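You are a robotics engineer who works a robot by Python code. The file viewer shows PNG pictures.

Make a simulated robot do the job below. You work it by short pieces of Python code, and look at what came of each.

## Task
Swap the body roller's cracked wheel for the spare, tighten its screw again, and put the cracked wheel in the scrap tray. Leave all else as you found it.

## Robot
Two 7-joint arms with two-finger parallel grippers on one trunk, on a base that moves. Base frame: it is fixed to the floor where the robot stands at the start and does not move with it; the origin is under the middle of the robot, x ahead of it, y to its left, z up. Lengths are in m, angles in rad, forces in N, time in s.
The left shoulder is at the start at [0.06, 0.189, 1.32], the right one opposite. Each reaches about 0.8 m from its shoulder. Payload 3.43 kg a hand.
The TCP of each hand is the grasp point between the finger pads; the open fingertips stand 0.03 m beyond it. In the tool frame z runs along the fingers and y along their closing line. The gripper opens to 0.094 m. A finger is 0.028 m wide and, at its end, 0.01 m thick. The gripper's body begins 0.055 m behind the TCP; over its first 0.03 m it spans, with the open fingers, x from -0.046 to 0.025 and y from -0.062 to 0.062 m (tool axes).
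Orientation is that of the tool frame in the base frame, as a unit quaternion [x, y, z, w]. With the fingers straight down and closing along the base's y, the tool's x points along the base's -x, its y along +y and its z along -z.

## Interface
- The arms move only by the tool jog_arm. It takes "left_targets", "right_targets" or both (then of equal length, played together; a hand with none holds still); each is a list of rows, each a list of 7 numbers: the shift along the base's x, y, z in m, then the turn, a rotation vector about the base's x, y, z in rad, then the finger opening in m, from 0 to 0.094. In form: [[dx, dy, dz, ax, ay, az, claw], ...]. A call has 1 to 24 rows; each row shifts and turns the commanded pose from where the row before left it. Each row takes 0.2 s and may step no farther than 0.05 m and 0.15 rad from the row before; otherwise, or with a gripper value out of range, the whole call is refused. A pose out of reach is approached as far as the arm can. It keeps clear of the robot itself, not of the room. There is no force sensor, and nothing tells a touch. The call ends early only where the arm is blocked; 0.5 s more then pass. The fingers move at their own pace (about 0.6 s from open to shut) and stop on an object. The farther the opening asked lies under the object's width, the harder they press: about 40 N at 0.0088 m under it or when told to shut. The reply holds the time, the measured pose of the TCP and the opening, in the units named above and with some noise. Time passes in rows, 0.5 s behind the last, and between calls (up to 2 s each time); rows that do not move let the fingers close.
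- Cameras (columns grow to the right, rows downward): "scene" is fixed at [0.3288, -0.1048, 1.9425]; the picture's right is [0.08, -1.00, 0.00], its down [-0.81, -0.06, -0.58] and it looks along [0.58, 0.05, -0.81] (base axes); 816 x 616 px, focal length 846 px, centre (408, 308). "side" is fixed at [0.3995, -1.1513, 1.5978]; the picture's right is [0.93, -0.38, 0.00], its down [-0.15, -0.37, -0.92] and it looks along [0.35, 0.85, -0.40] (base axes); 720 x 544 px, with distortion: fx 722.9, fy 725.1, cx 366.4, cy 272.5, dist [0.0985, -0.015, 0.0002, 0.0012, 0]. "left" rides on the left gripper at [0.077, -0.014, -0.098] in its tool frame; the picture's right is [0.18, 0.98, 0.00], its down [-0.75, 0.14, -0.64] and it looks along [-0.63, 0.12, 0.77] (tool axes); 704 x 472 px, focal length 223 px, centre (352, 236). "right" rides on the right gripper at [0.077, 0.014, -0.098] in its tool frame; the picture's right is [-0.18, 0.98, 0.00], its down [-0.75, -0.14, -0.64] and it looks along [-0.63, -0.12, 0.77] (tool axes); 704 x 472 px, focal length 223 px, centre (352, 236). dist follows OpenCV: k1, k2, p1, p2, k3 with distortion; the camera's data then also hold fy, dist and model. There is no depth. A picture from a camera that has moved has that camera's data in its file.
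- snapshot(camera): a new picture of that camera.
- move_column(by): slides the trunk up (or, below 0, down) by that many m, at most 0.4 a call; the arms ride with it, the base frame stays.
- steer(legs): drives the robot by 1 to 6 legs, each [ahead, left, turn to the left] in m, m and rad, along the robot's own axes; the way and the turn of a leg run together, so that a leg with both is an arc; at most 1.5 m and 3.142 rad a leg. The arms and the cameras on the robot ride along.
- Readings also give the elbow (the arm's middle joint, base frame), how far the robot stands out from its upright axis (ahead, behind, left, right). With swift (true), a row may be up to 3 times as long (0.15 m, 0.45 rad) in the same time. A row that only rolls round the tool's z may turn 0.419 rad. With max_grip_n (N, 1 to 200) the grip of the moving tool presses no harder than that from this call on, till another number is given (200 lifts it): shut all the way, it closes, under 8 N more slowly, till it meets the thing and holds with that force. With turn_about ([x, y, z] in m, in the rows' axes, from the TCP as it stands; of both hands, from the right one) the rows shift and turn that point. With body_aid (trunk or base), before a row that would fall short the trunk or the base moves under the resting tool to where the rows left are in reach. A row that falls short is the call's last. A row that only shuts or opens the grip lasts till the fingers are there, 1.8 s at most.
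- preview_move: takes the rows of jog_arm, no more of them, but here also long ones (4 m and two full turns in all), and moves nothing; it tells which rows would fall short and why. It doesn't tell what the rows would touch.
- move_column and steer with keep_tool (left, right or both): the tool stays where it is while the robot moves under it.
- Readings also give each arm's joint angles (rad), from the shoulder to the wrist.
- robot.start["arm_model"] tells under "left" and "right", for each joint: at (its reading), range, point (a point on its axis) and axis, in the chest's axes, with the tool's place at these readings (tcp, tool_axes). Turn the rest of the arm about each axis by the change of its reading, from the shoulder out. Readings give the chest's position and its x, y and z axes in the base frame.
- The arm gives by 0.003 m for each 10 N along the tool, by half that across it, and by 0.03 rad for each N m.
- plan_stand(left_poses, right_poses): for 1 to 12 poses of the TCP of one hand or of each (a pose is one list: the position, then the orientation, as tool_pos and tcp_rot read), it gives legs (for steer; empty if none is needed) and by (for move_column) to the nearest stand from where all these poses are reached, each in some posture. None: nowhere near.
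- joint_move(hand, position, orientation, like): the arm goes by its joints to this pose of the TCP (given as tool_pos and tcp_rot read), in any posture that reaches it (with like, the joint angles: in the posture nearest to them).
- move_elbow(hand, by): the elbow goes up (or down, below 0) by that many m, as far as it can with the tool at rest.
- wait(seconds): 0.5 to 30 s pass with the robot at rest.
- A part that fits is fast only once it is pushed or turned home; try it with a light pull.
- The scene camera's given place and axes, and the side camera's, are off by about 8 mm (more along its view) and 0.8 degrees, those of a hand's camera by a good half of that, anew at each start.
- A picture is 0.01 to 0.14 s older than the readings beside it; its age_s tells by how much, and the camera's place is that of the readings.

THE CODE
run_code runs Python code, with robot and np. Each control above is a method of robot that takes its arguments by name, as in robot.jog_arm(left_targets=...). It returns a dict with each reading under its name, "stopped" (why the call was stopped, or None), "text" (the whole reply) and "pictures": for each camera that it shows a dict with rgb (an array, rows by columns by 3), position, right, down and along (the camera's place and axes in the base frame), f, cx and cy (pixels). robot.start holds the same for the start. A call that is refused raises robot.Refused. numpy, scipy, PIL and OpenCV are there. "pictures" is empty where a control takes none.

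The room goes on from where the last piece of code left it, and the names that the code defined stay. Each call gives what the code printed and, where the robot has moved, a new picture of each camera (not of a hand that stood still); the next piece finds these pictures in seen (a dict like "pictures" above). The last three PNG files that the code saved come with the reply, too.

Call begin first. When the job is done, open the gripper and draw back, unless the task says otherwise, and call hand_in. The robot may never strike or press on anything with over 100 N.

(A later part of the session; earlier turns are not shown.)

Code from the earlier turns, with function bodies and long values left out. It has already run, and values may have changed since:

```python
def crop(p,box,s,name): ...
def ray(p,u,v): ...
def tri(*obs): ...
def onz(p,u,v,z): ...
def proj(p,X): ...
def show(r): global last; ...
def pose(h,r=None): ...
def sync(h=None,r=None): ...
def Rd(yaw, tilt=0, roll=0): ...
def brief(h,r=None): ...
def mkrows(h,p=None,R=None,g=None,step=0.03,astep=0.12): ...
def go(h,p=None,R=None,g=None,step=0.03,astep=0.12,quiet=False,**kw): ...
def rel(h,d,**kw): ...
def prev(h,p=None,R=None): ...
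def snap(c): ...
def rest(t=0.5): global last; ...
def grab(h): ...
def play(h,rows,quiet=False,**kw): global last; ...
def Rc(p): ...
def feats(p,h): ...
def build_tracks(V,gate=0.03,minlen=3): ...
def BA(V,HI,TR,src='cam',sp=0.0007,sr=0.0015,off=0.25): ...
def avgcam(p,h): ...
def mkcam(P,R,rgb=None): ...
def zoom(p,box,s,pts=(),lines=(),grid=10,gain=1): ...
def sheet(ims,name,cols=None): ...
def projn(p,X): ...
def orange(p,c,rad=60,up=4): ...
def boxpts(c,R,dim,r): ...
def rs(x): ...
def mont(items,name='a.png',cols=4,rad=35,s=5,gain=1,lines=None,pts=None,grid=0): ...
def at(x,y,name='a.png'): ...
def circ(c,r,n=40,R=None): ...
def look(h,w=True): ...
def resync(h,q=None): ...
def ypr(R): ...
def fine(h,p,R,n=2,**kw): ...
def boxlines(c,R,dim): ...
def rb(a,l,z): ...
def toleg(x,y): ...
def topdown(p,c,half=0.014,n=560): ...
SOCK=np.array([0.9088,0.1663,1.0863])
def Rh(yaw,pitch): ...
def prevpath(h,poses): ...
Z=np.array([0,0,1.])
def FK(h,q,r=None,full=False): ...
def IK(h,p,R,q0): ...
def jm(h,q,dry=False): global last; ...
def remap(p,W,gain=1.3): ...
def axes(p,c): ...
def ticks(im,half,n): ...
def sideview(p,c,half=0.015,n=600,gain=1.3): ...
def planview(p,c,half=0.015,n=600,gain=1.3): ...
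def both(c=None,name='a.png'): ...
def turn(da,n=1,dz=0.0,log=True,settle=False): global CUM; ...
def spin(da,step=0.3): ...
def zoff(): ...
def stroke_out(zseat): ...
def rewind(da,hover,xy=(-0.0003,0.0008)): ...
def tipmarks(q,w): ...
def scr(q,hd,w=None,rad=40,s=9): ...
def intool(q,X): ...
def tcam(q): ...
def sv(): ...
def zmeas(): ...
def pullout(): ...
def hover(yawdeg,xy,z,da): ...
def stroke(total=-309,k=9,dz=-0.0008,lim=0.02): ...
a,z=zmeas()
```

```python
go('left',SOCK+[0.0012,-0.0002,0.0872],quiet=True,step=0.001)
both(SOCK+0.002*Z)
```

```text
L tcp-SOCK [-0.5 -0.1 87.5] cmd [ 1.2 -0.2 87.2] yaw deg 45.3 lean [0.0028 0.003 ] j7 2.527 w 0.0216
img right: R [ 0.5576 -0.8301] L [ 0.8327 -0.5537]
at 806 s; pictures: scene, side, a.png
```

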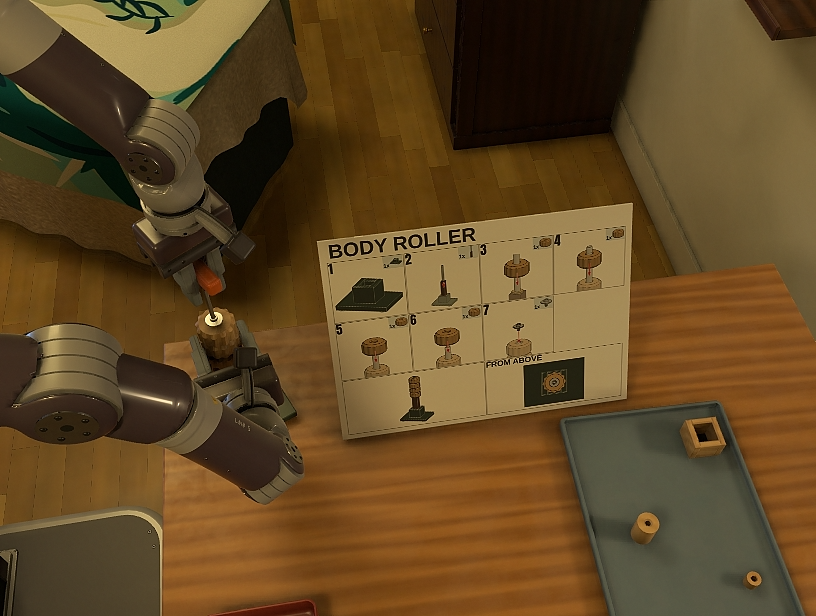

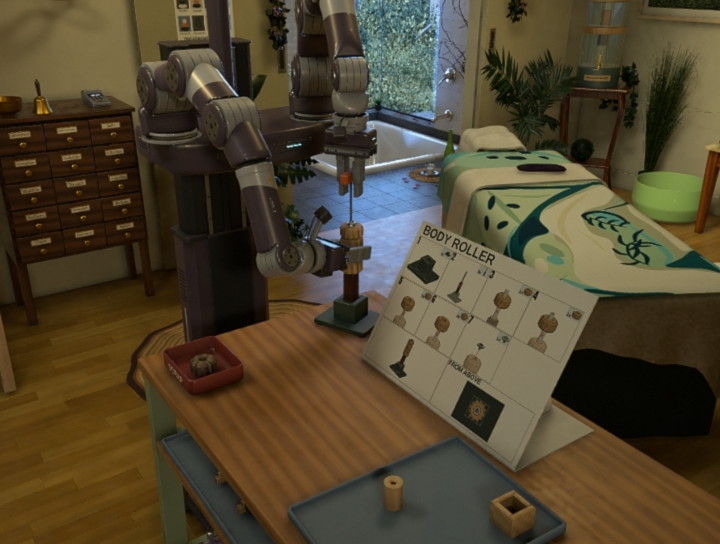

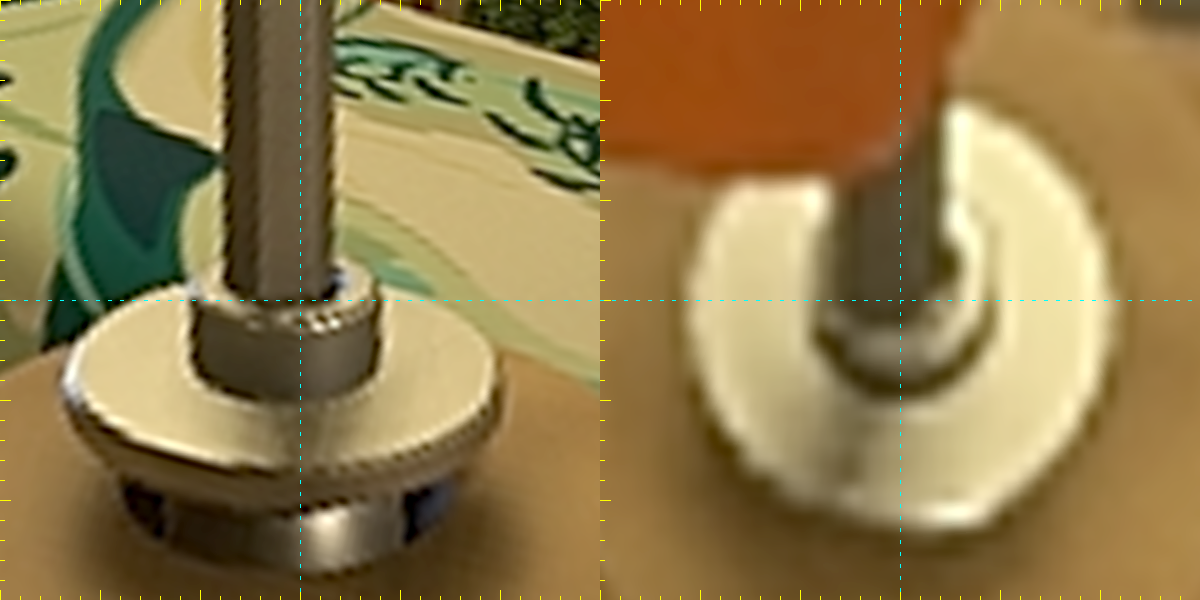

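```python
go('left',SOCK+[0.0012,-0.0002,0.0842],quiet=True,step=0.001)
a,z=zmeas();print('z',z*1e3)
if z<0.0862:
    stroke()
both(SOCK+0.002*Z)
```

```text
z 84.40706128563224
cum -544.3 lagL 0.006 j1+j7 1.531 dz 0.7 xy [1.1 1.4] wL 0.0216 | rotR 0.005 wR 0.0514
cum -578.7 lagL 0.000 j1+j7 0.919 dz 0.7 xy [1.5 0.9] wL 0.0216 | rotR 0.008 wR 0.0514
cum -613.0 lagL 0.005 j1+j7 0.330 dz 1.2 xy [0.2 0.7] wL 0.0216 | rotR 0.005 wR 0.0514
cum -647.3 lagL 0.007 j1+j7 -0.270 dz -0.0 xy [0.5 1. ] wL 0.0216 | rotR 0.006 wR 0.0514
cum -681.7 lagL 0.005 j1+j7 -0.871 dz 0.5 xy [ 1.9 -0.9] wL 0.0216 | rotR 0.006 wR 0.0514
cum -716.0 lagL 0.002 j1+j7 -1.468 dz 0.6 xy [ 1.6 -1.2] wL 0.0216 | rotR 0.006 wR 0.0514
cum -750.3 lagL 0.005 j1+j7 -2.063 dz 0.5 xy [ 1.5 -1.1] wL 0.0216 | rotR 0.008 wR 0.0514
cum -784.7 lagL 0.002 j1+j7 -2.668 dz 0.6 xy [ 1.8 -0.9] wL 0.0216 | rotR 0.005 wR 0.0514
cum -819.0 lagL 0.003 j1+j7 -3.271 dz 0.6 xy [ 1.8 -0.9] wL 0.0216 | rotR 0.005 wR 0.0514
L tcp-SOCK [ 1.8  0.2 84.4] cmd [ 1.2 -0.2 83.4] yaw deg 96.2 lean [ 0.005 -0.002] j7 -2.868 w 0.0216
img right: R [ 0.5628 -0.8266] L [0.948  0.3182]
at 820 s; pictures: scene, left, side, a.png
```

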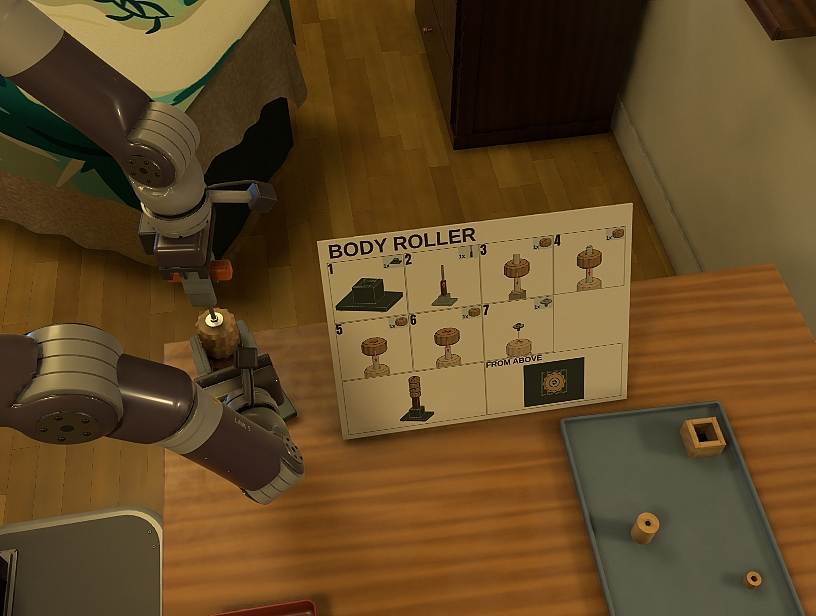

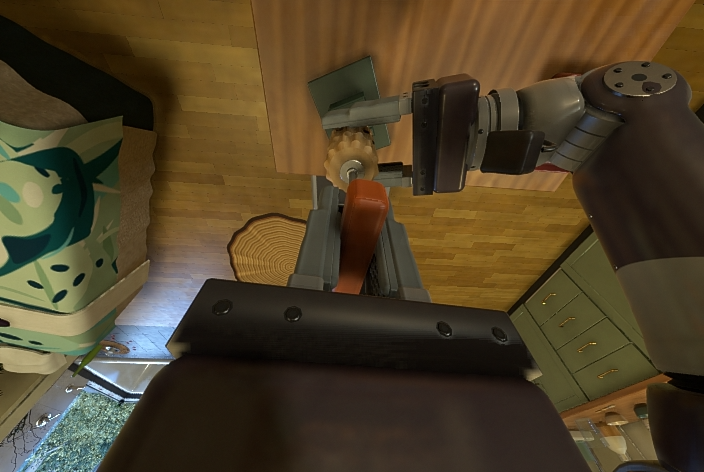

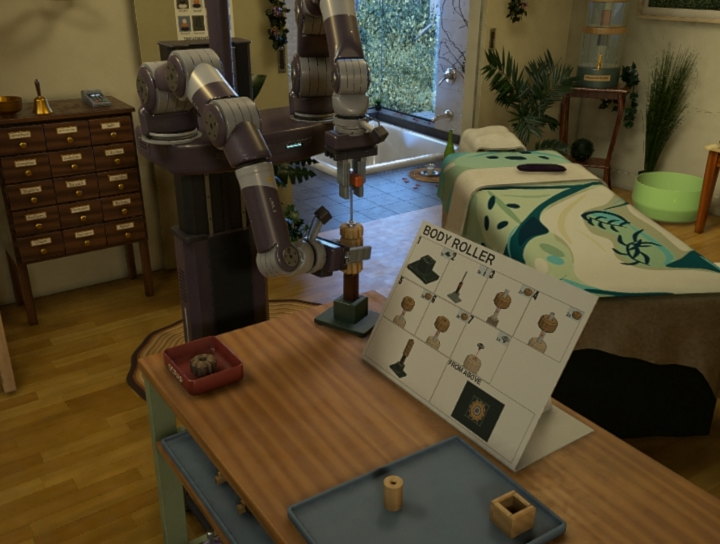

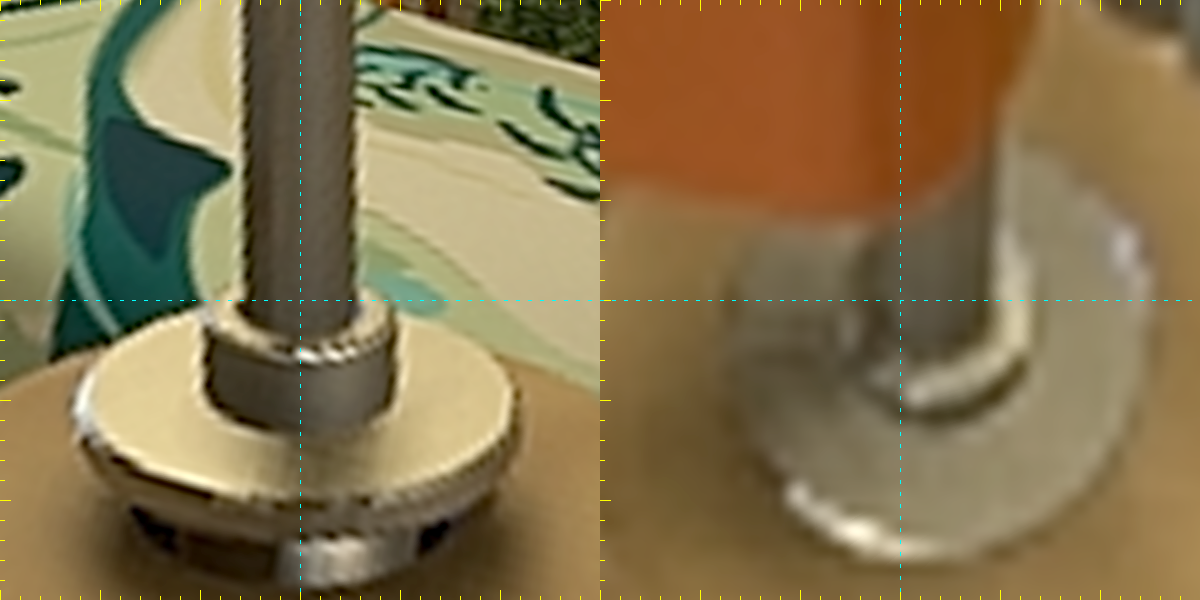

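```python
pullout()
a,z=zmeas();print('z after pullout',z*1e3)
hover(45,(0.0014,-0.0002),0.0885,300)
both(SOCK+0.002*Z)
```

```text
z after pullout 95.82985507371022
L tcp-SOCK [ 1.8 -0.1 90. ] cmd [ 1.4 -0.2 88.5] yaw deg 45.5 lean [ 0.0001 -0.0002] j7 2.522 w 0.0216
img right: R [ 0.5648 -0.8253] L [ 0.8478 -0.5303]
at 829 s; pictures: scene, left, side, a.png
```

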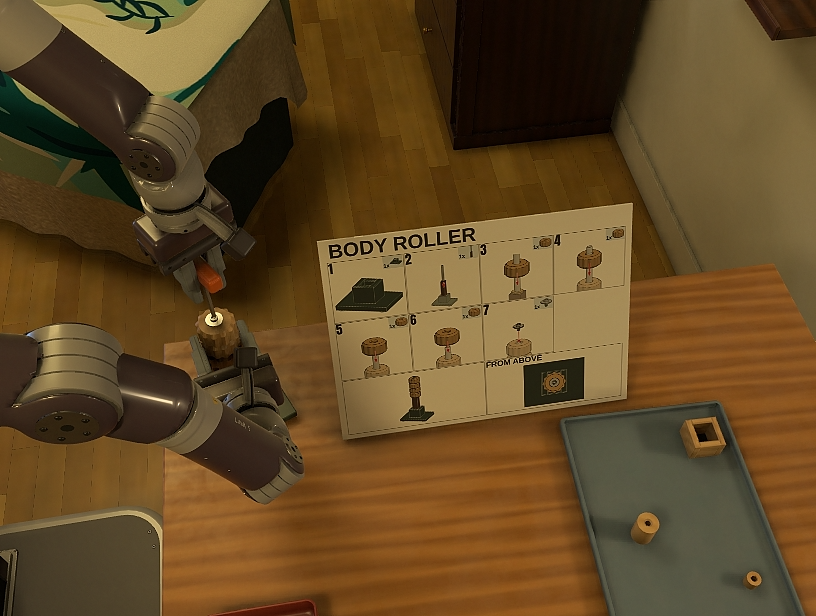

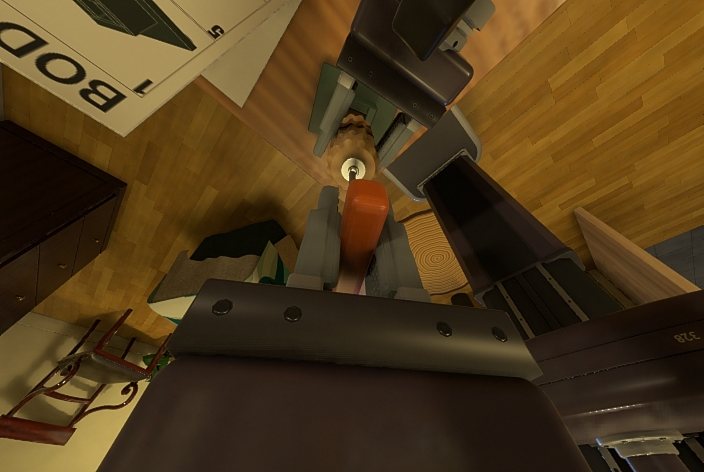

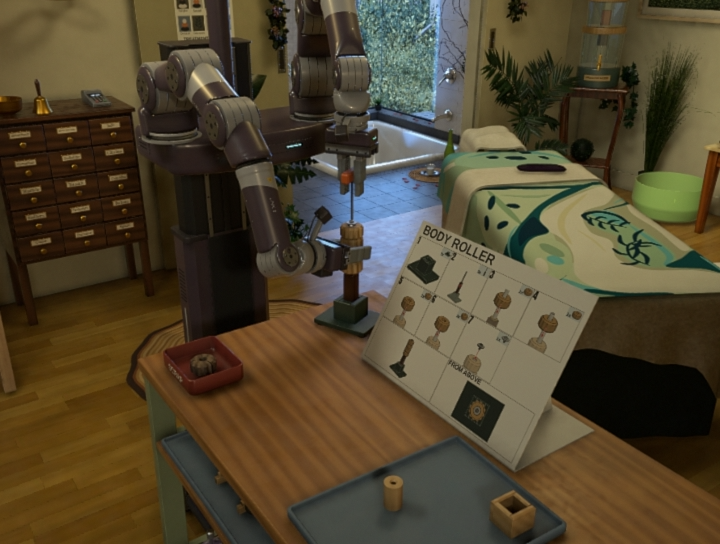

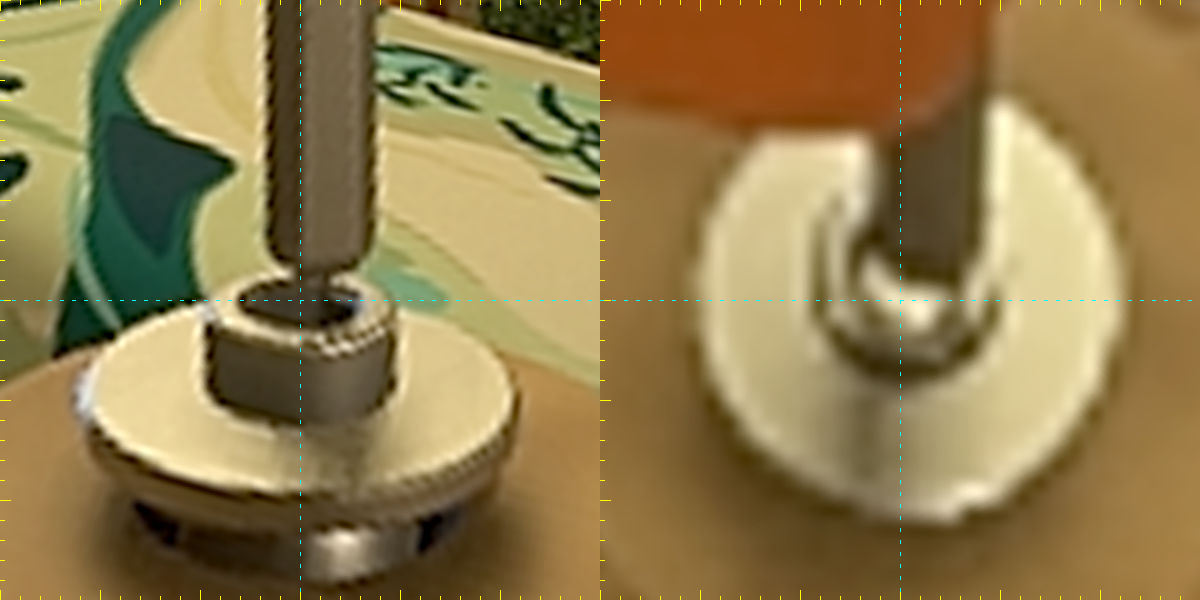

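```python
go('left',SOCK+[0.0009,0.0002,0.0872],quiet=True,step=0.001)
both(SOCK+0.002*Z)
```

```text
L tcp-SOCK [ 0.6  0.  88.9] cmd [ 0.9  0.2 87.2] yaw deg 45.5 lean [-0.0002  0.0006] j7 2.525 w 0.0216
img right: R [ 0.5648 -0.8253] L [ 0.841 -0.541]
at 830 s; pictures: scene, side, a.png
```

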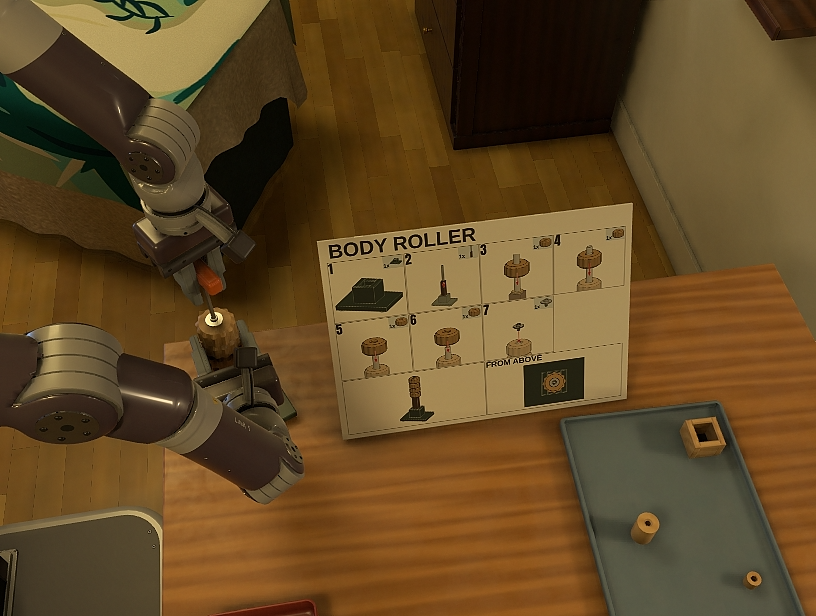

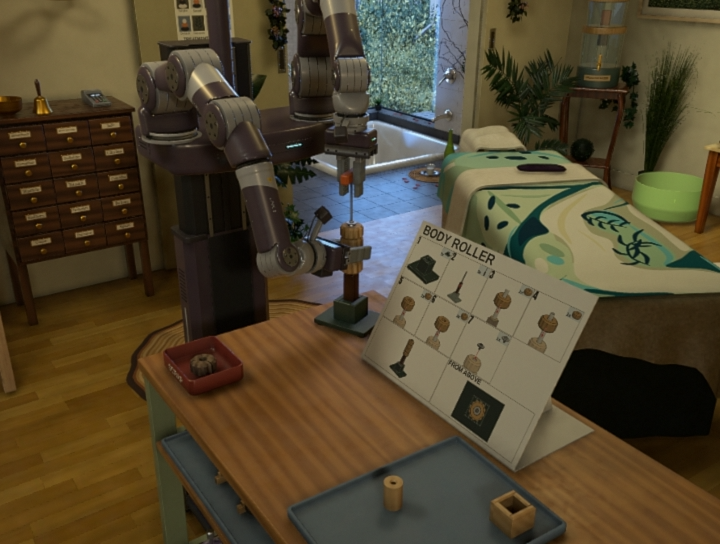

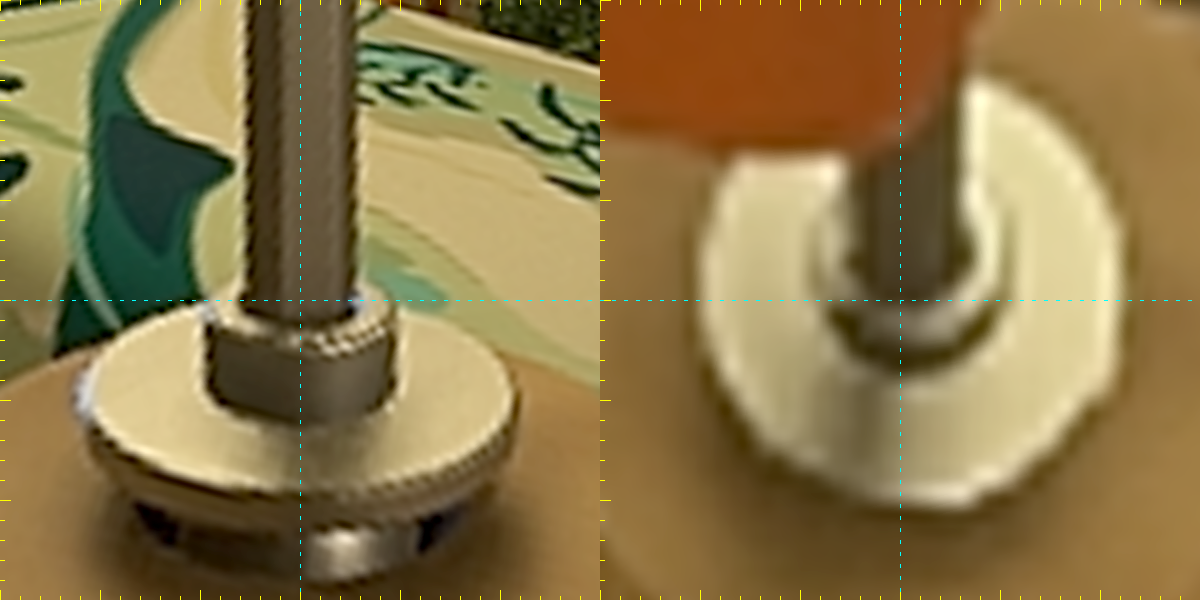

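```python
go('left',SOCK+[0.0010,0.0001,0.0832],quiet=True,step=0.001)
a,z=zmeas();print('z',z*1e3)
import cv2
def platepatch():
    im=snap('side')['rgb'][296:340,308:362].astype(np.float32)
    im=cv2.GaussianBlur(im,(0,0),1.0);return im/im.mean()
def stroke2(total=-309,k=14,dz=-0.0008,lim=0.016,thr=0.05):
    p0=platepatch()
    for i in range(k):
        da=np.radians(total)/k
        e=turn(da,n=int(np.ceil(abs(da)/0.149)),dz=dz/k)
        p1=platepatch();d=np.abs(p1-p0).mean();print('    plate diff %.3f'%d);p0=p1
        if abs(e)>lim or d>thr: print('limit');break
if z<0.0856:
    stroke2()
both(SOCK+0.002*Z)
```

```text
z 84.6333269968178
cum -832.1 lagL 0.000 j1+j7 1.735 dz 0.7 xy [0.2 0. ] wL 0.0216 | rotR 0.009 wR 0.0512
    plate diff 0.008
cum -854.1 lagL 0.003 j1+j7 1.351 dz 0.7 xy [0.1 0. ] wL 0.0216 | rotR 0.009 wR 0.0512
    plate diff 0.008
cum -876.2 lagL 0.002 j1+j7 0.965 dz 0.7 xy [0.1 0.4] wL 0.0216 | rotR 0.009 wR 0.0512
    plate diff 0.007
cum -898.3 lagL 0.002 j1+j7 0.576 dz 2.3 xy [0.7 1.2] wL 0.0216 | rotR 0.008 wR 0.0512
    plate diff 0.008
cum -920.4 lagL 0.005 j1+j7 0.195 dz 2.3 xy [0.7 0.8] wL 0.0216 | rotR 0.007 wR 0.0512
    plate diff 0.007
cum -942.4 lagL 0.009 j1+j7 -0.181 dz 0.7 xy [ 1.  -0.1] wL 0.0216 | rotR 0.008 wR 0.0512
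    plate diff 0.008
cum -964.5 lagL 0.001 j1+j7 -0.576 dz 2.3 xy [-0.4  0. ] wL 0.0216 | rotR 0.005 wR 0.0512
    plate diff 0.008
cum -986.6 lagL 0.002 j1+j7 -0.956 dz 2.3 xy [-0.7  0.1] wL 0.0216 | rotR 0.008 wR 0.0512
    plate diff 0.008
cum -1008.6 lagL 0.008 j1+j7 -1.333 dz 2.2 xy [-0.8  0.4] wL 0.0216 | rotR 0.008 wR 0.0512
    plate diff 0.007
cum -1030.7 lagL 0.003 j1+j7 -1.729 dz 1.5 xy [0.4 1.3] wL 0.0216 | rotR 0.005 wR 0.0512
    plate diff 0.007
cum -1052.8 lagL 0.001 j1+j7 -2.114 dz 0.9 xy [-1.  0.] wL 0.0216 | rotR 0.005 wR 0.0512
    plate diff 0.008
cum -1074.9 lagL 0.004 j1+j7 -2.496 dz 1.0 xy [-0.8  0. ] wL 0.0216 | rotR 0.005 wR 0.0512
    plate diff 0.008
cum -1096.9 lagL 0.006 j1+j7 -2.880 dz 0.9 xy [-0.9 -0.2] wL 0.0216 | rotR 0.005 wR 0.0512
    plate diff 0.007
cum -1119.0 lagL 0.006 j1+j7 -3.265 dz 1.0 xy [-0.8  0. ] wL 0.0216 | rotR 0.008 wR 0.0512
    plate diff 0.008
L tcp-SOCK [ 1.   1.2 82.9] cmd [ 1.   0.1 82.4] yaw deg 96.2 lean [ 0.0047 -0.0003] j7 -2.868 w 0.0216
img right: R [ 0.5622 -0.827 ] L [0.9497 0.313 ]
at 847 s; pictures: scene, left, side, a.png
```

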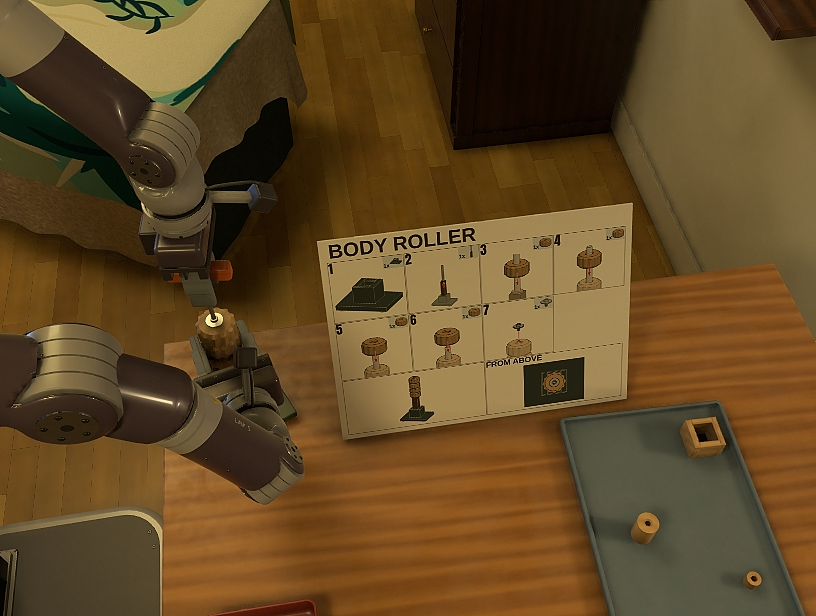

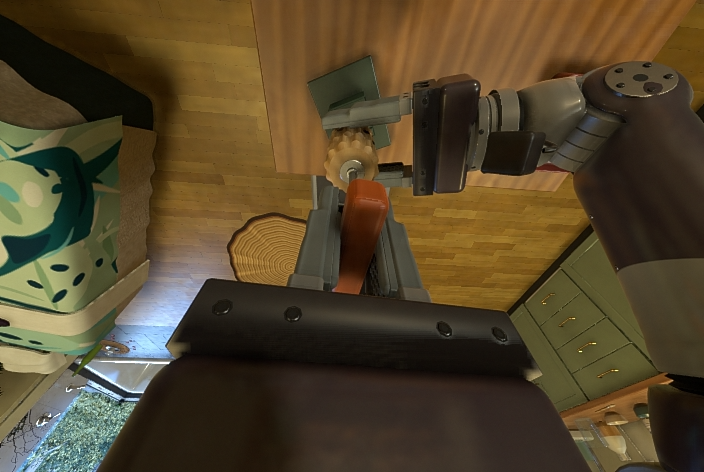

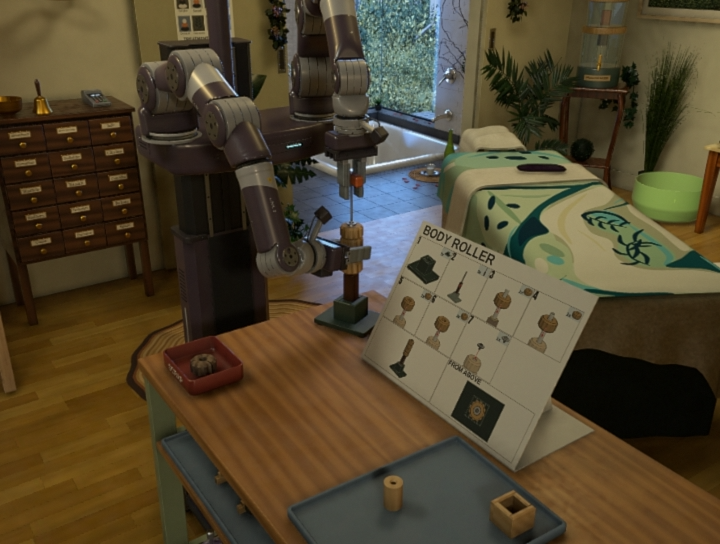

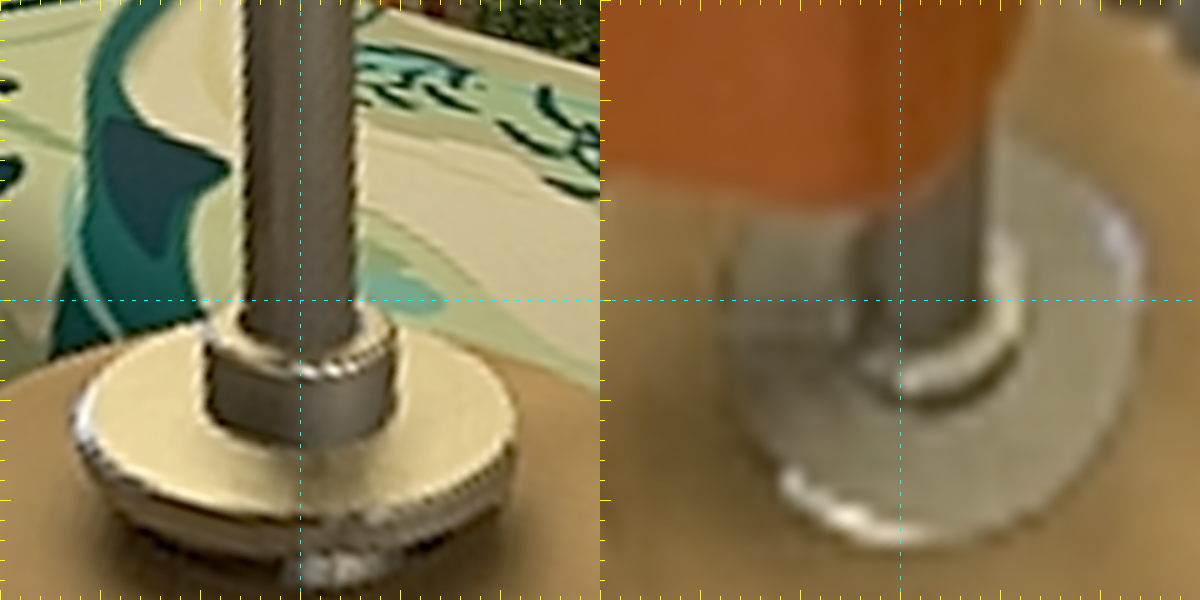

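```python
pullout()
a,z=zmeas();print('z after pullout',z*1e3)
hover(45,(0.0010,0.0001),0.0875,300)
both(SOCK+0.002*Z)
```

```text
z after pullout 94.88760149625719
L tcp-SOCK [ 0.1  0.3 88.7] cmd [ 1.   0.1 87.5] yaw deg 45.5 lean [ 0.0007 -0.005 ] j7 2.527 w 0.0216
img right: R [ 0.5648 -0.8253] L [ 0.8347 -0.5508]
at 856 s; pictures: scene, left, side, a.png
```

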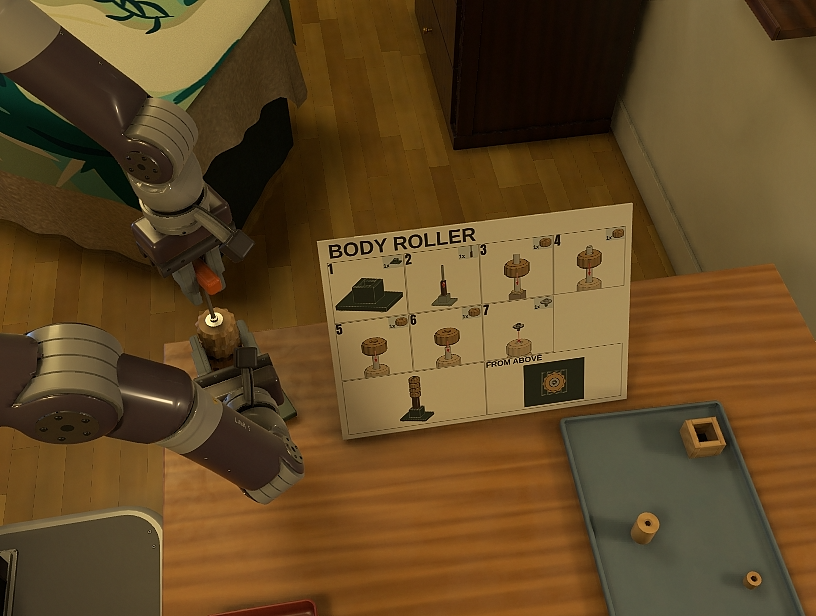

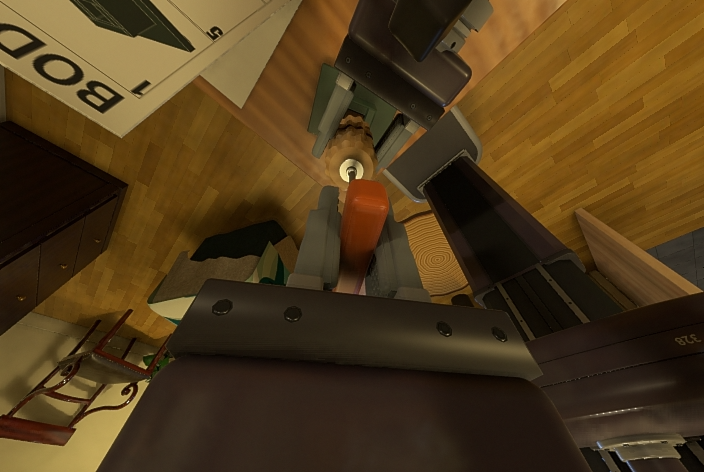

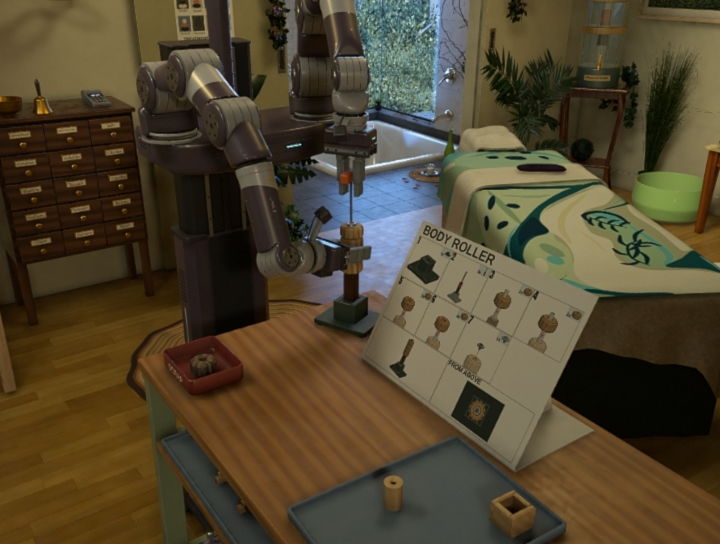

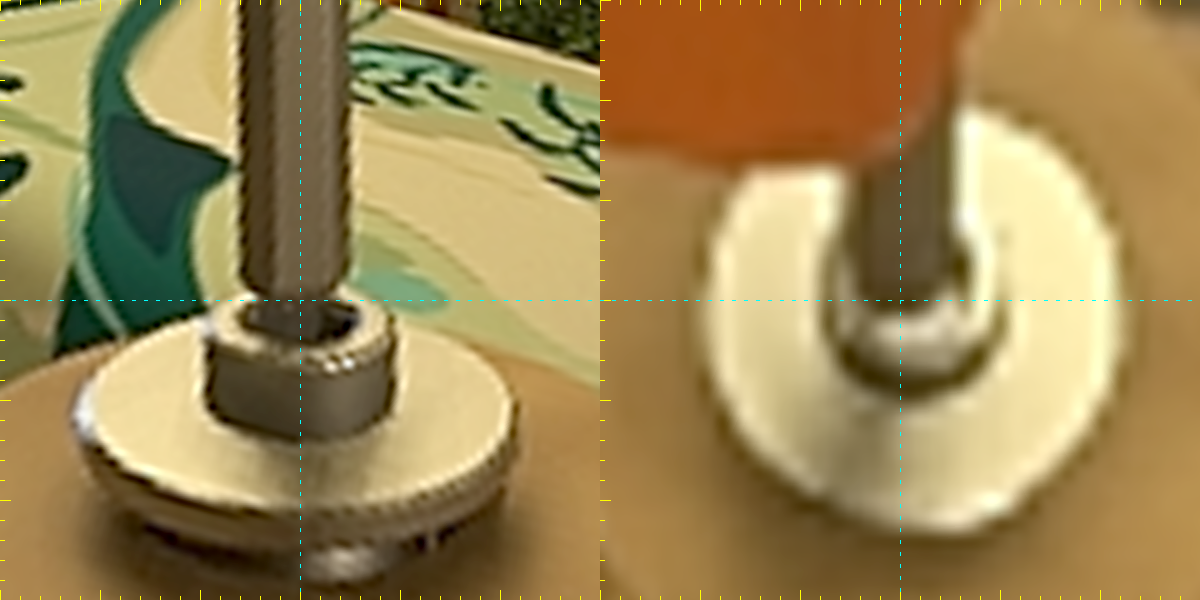

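```python
go('left',SOCK+[0.0012,-0.0001,0.0822],quiet=True,step=0.001)
a,z=zmeas();print('z',z*1e3)
if z<0.0848:
    stroke2(k=31,thr=0.015,lim=0.018)
both(SOCK+0.002*Z)
```

```text
z 86.84623220459508
L tcp-SOCK [-0.9 -1.1 86.8] cmd [ 1.2 -0.1 82.2] yaw deg 45.5 lean [ 0.0008 -0.005 ] j7 2.527 w 0.0216
img right: R [ 0.5602 -0.8283] L [ 0.8343 -0.5513]
at 859 s; pictures: scene, side, a.png
```

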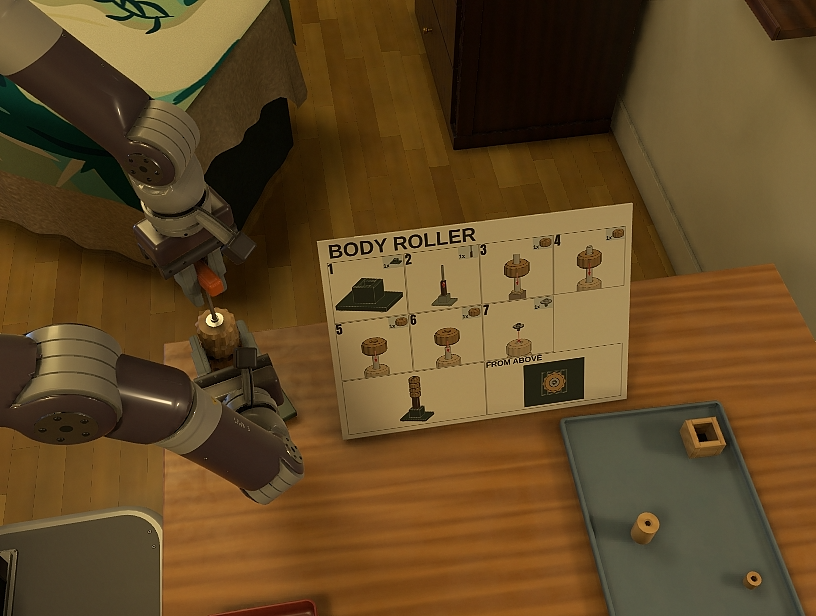

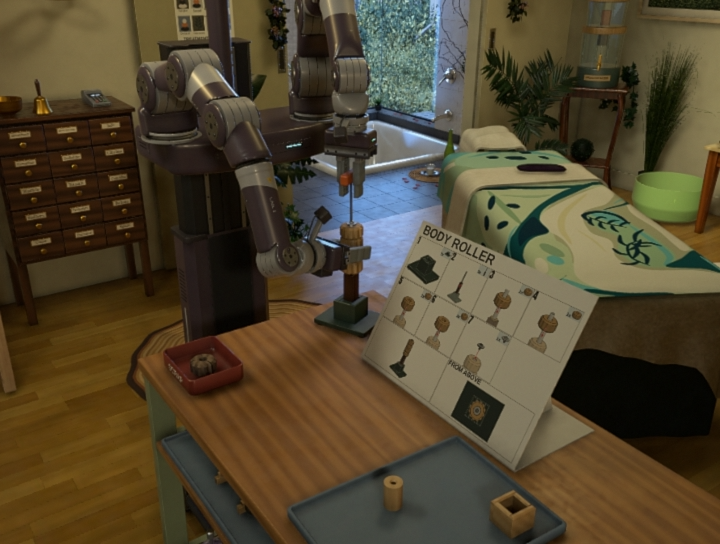

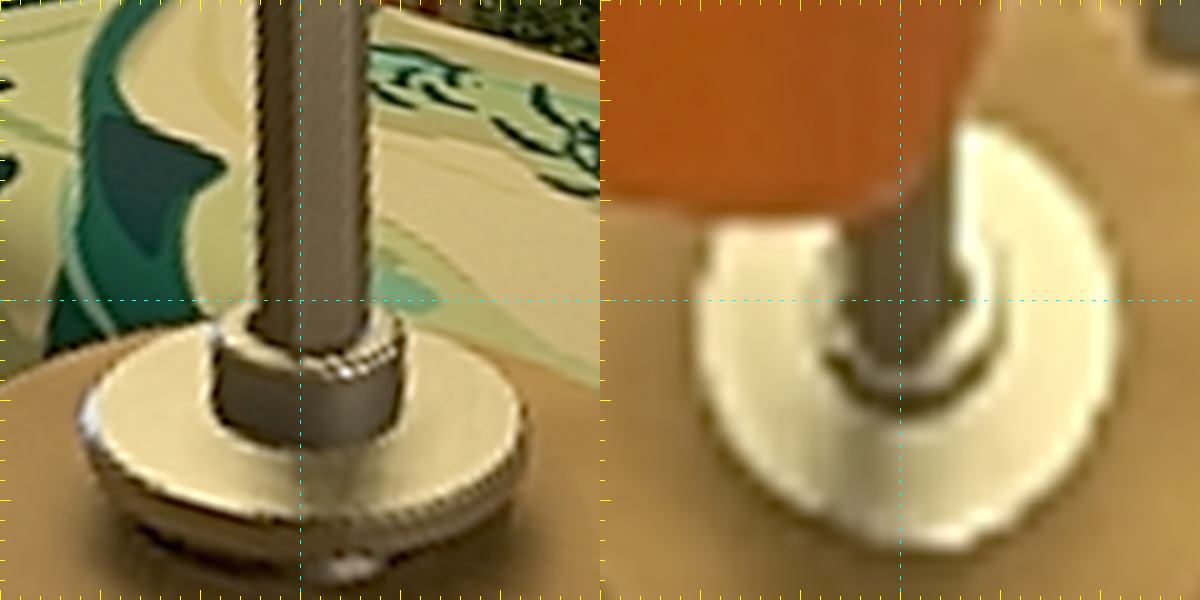

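```python
rel('left',[0,0,0.008],quiet=True,step=0.002)
a=resync('left');print(np.round((a['tp']-SOCK)*1e3,1))
go('left',SOCK+[0.0012,0.0005,0.0875],Rd(np.radians(45)),quiet=True,step=0.001)
both(SOCK+0.002*Z)
```

```text
[-0.8 -0.  92.3]
L tcp-SOCK [ 1.2  0.6 86.6] cmd [ 1.2  0.5 87.5] yaw deg 45.0 lean [ 0.0004 -0.0047] j7 2.517 w 0.0216
img right: R [ 0.5648 -0.8252] L [ 0.8345 -0.5509]
at 862 s; pictures: scene, side, a.png
```

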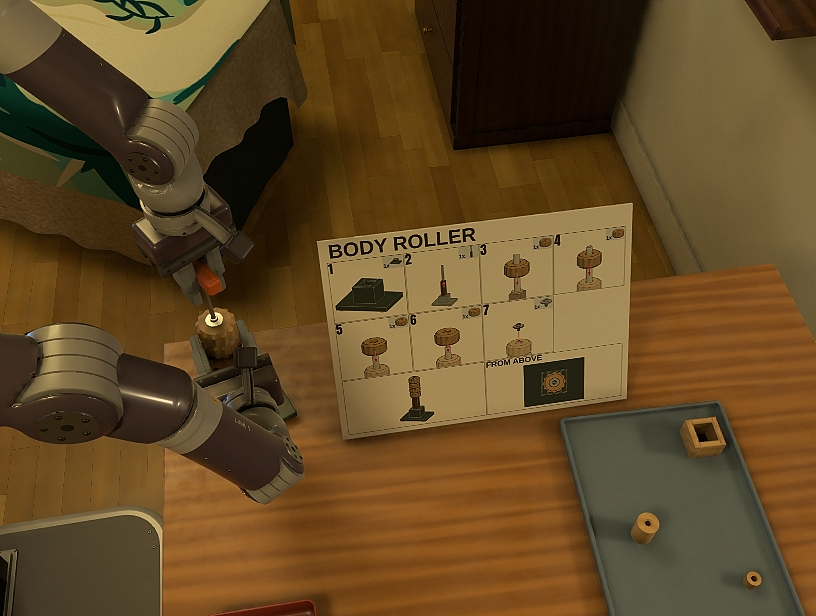

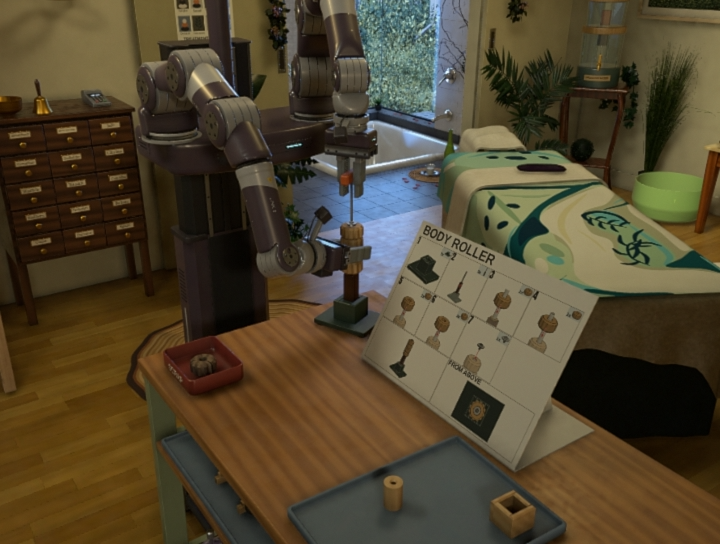

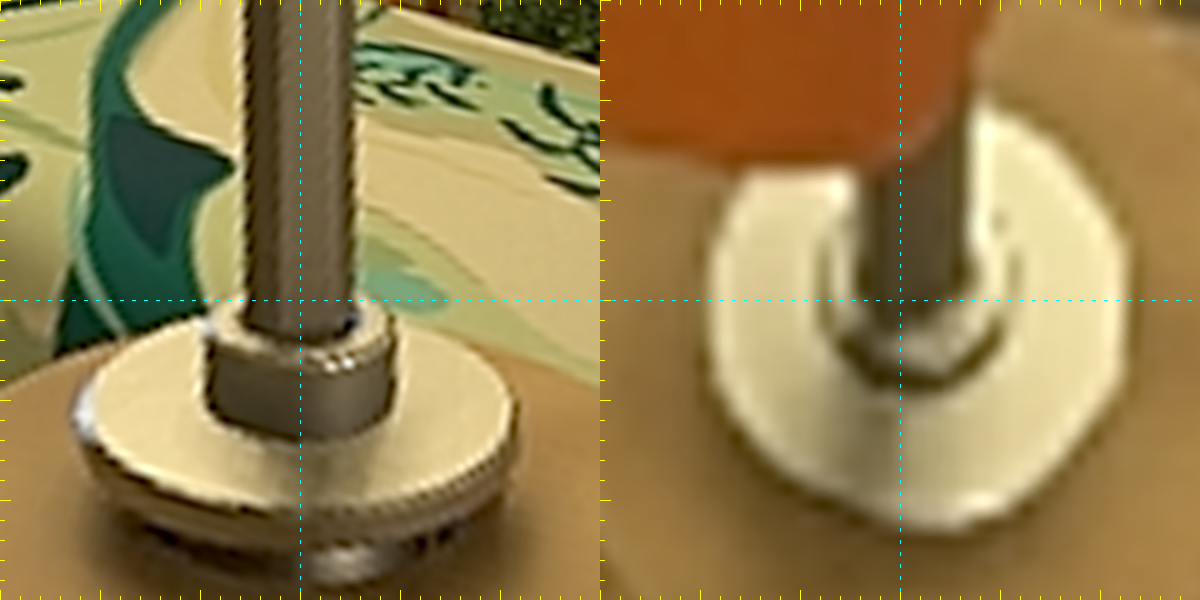

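```python
go('left',SOCK+[0.0012,0.0005,0.0828],quiet=True,step=0.001)
a,z=zmeas();print('z',z*1e3)
if z<0.0848:
    stroke2(k=31,thr=0.015,lim=0.018)
both(SOCK+0.002*Z)
```

```text
z 82.84489050819576
cum -1120.0 lagL -0.006 j1+j7 1.937 dz 0.3 xy [ 1.5 -0.2] wL 0.0216 | rotR 0.005 wR 0.0512
    plate diff 0.007
cum -1129.9 lagL -0.006 j1+j7 1.769 dz 0.4 xy [1.3 0.2] wL 0.0216 | rotR 0.005 wR 0.0512
    plate diff 0.007
cum -1139.9 lagL -0.003 j1+j7 1.599 dz 0.7 xy [1.3 1.4] wL 0.0216 | rotR 0.005 wR 0.0512
    plate diff 0.007
cum -1149.9 lagL -0.005 j1+j7 1.421 dz 0.7 xy [1.6 1.8] wL 0.0216 | rotR 0.005 wR 0.0512
    plate diff 0.008
cum -1159.8 lagL 0.000 j1+j7 1.250 dz 0.6 xy [1.  1.2] wL 0.0216 | rotR 0.005 wR 0.0512
    plate diff 0.007
cum -1169.8 lagL -0.004 j1+j7 1.071 dz 0.7 xy [1.8 1.3] wL 0.0216 | rotR 0.005 wR 0.0512
    plate diff 0.007
cum -1179.8 lagL -0.001 j1+j7 0.899 dz 1.2 xy [1.4 0.9] wL 0.0216 | rotR 0.006 wR 0.0512
    plate diff 0.007
cum -1189.7 lagL -0.005 j1+j7 0.725 dz 1.2 xy [0.9 1.1] wL 0.0216 | rotR 0.006 wR 0.0512
    plate diff 0.007
cum -1199.7 lagL -0.004 j1+j7 0.550 dz 1.1 xy [1.4 0.8] wL 0.0216 | rotR 0.005 wR 0.0512
    plate diff 0.007
cum -1209.7 lagL -0.004 j1+j7 0.377 dz 1.2 xy [1.  0.5] wL 0.0216 | rotR 0.008 wR 0.0512
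    plate diff 0.008
cum -1219.6 lagL -0.003 j1+j7 0.197 dz 1.2 xy [1.9 0.5] wL 0.0216 | rotR 0.008 wR 0.0512
    plate diff 0.007
cum -1229.6 lagL -0.005 j1+j7 0.024 dz 1.2 xy [1.2 0.8] wL 0.0216 | rotR 0.005 wR 0.0512
    plate diff 0.007
cum -1239.6 lagL -0.003 j1+j7 -0.141 dz 1.3 xy [1.  2.6] wL 0.0216 | rotR 0.005 wR 0.0512
    plate diff 0.009
cum -1249.5 lagL -0.001 j1+j7 -0.321 dz 0.9 xy [2.5 1.1] wL 0.0216 | rotR 0.005 wR 0.0512
    plate diff 0.007
cum -1259.5 lagL -0.000 j1+j7 -0.492 dz 0.9 xy [2.  1.2] wL 0.0216 | rotR 0.005 wR 0.0512
    plate diff 0.007
cum -1269.5 lagL -0.005 j1+j7 -0.670 dz -1.7 xy [2.1 1.5] wL 0.0216 | rotR 0.006 wR 0.0512
    plate diff 0.008
cum -1279.5 lagL -0.005 j1+j7 -0.847 dz 0.5 xy [1.6 1.1] wL 0.0216 | rotR 0.005 wR 0.0512
    plate diff 0.008
cum -1289.4 lagL -0.001 j1+j7 -1.014 dz 0.6 xy [1.3 1.3] wL 0.0216 | rotR 0.005 wR 0.0512
    plate diff 0.008
cum -1299.4 lagL -0.004 j1+j7 -1.190 dz 0.6 xy [1.7 0.8] wL 0.0216 | rotR 0.005 wR 0.0512
    plate diff 0.008
cum -1309.4 lagL -0.006 j1+j7 -1.366 dz 0.6 xy [2.1 0.6] wL 0.0216 | rotR 0.005 wR 0.0512
    plate diff 0.007
cum -1319.3 lagL -0.001 j1+j7 -1.538 dz 0.6 xy [1.2 0.3] wL 0.0216 | rotR 0.005 wR 0.0512
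    plate diff 0.007
cum -1329.3 lagL -0.004 j1+j7 -1.711 dz 0.7 xy [0.8 0.3] wL 0.0216 | rotR 0.005 wR 0.0512
    plate diff 0.007
cum -1339.3 lagL -0.004 j1+j7 -1.889 dz 1.2 xy [0.9 1.4] wL 0.0216 | rotR 0.005 wR 0.0512
    plate diff 0.007
cum -1349.2 lagL 0.002 j1+j7 -2.055 dz 0.0 xy [ 2.2 -0.3] wL 0.0216 | rotR 0.005 wR 0.0512
    plate diff 0.007
cum -1359.2 lagL 0.003 j1+j7 -2.231 dz 0.0 xy [ 2.4 -0.1] wL 0.0216 | rotR 0.005 wR 0.0512
    plate diff 0.007
cum -1369.2 lagL -0.005 j1+j7 -2.407 dz -0.0 xy [ 2.3 -0.3] wL 0.0216 | rotR 0.005 wR 0.0512
    plate diff 0.007
cum -1379.1 lagL 0.001 j1+j7 -2.578 dz -0.0 xy [ 2.4 -0.2] wL 0.0216 | rotR 0.005 wR 0.0512
    plate diff 0.007
cum -1389.1 lagL -0.003 j1+j7 -2.759 dz 0.8 xy [2.3 1.5] wL 0.0216 | rotR 0.005 wR 0.0512
    plate diff 0.008
cum -1399.1 lagL -0.001 j1+j7 -2.927 dz -0.8 xy [1.6 1.4] wL 0.0216 | rotR 0.005 wR 0.0512
    plate diff 0.007
cum -1409.0 lagL -0.005 j1+j7 -3.103 dz -0.1 xy [0.9 0.6] wL 0.0216 | rotR 0.005 wR 0.0512
    plate diff 0.007
cum -1419.0 lagL 0.000 j1+j7 -3.269 dz -0.1 xy [0.6 0.1] wL 0.0216 | rotR 0.005 wR 0.0512
    plate diff 0.008
L tcp-SOCK [ 1.1  2.  82.6] cmd [ 1.2  0.5 82. ] yaw deg 96.2 lean [0.0013 0.0004] j7 -2.873 w 0.0216
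img right: R [ 0.5625 -0.8268] L [0.9476 0.3196]
at 888 s; pictures: scene, left, side, a.png
```

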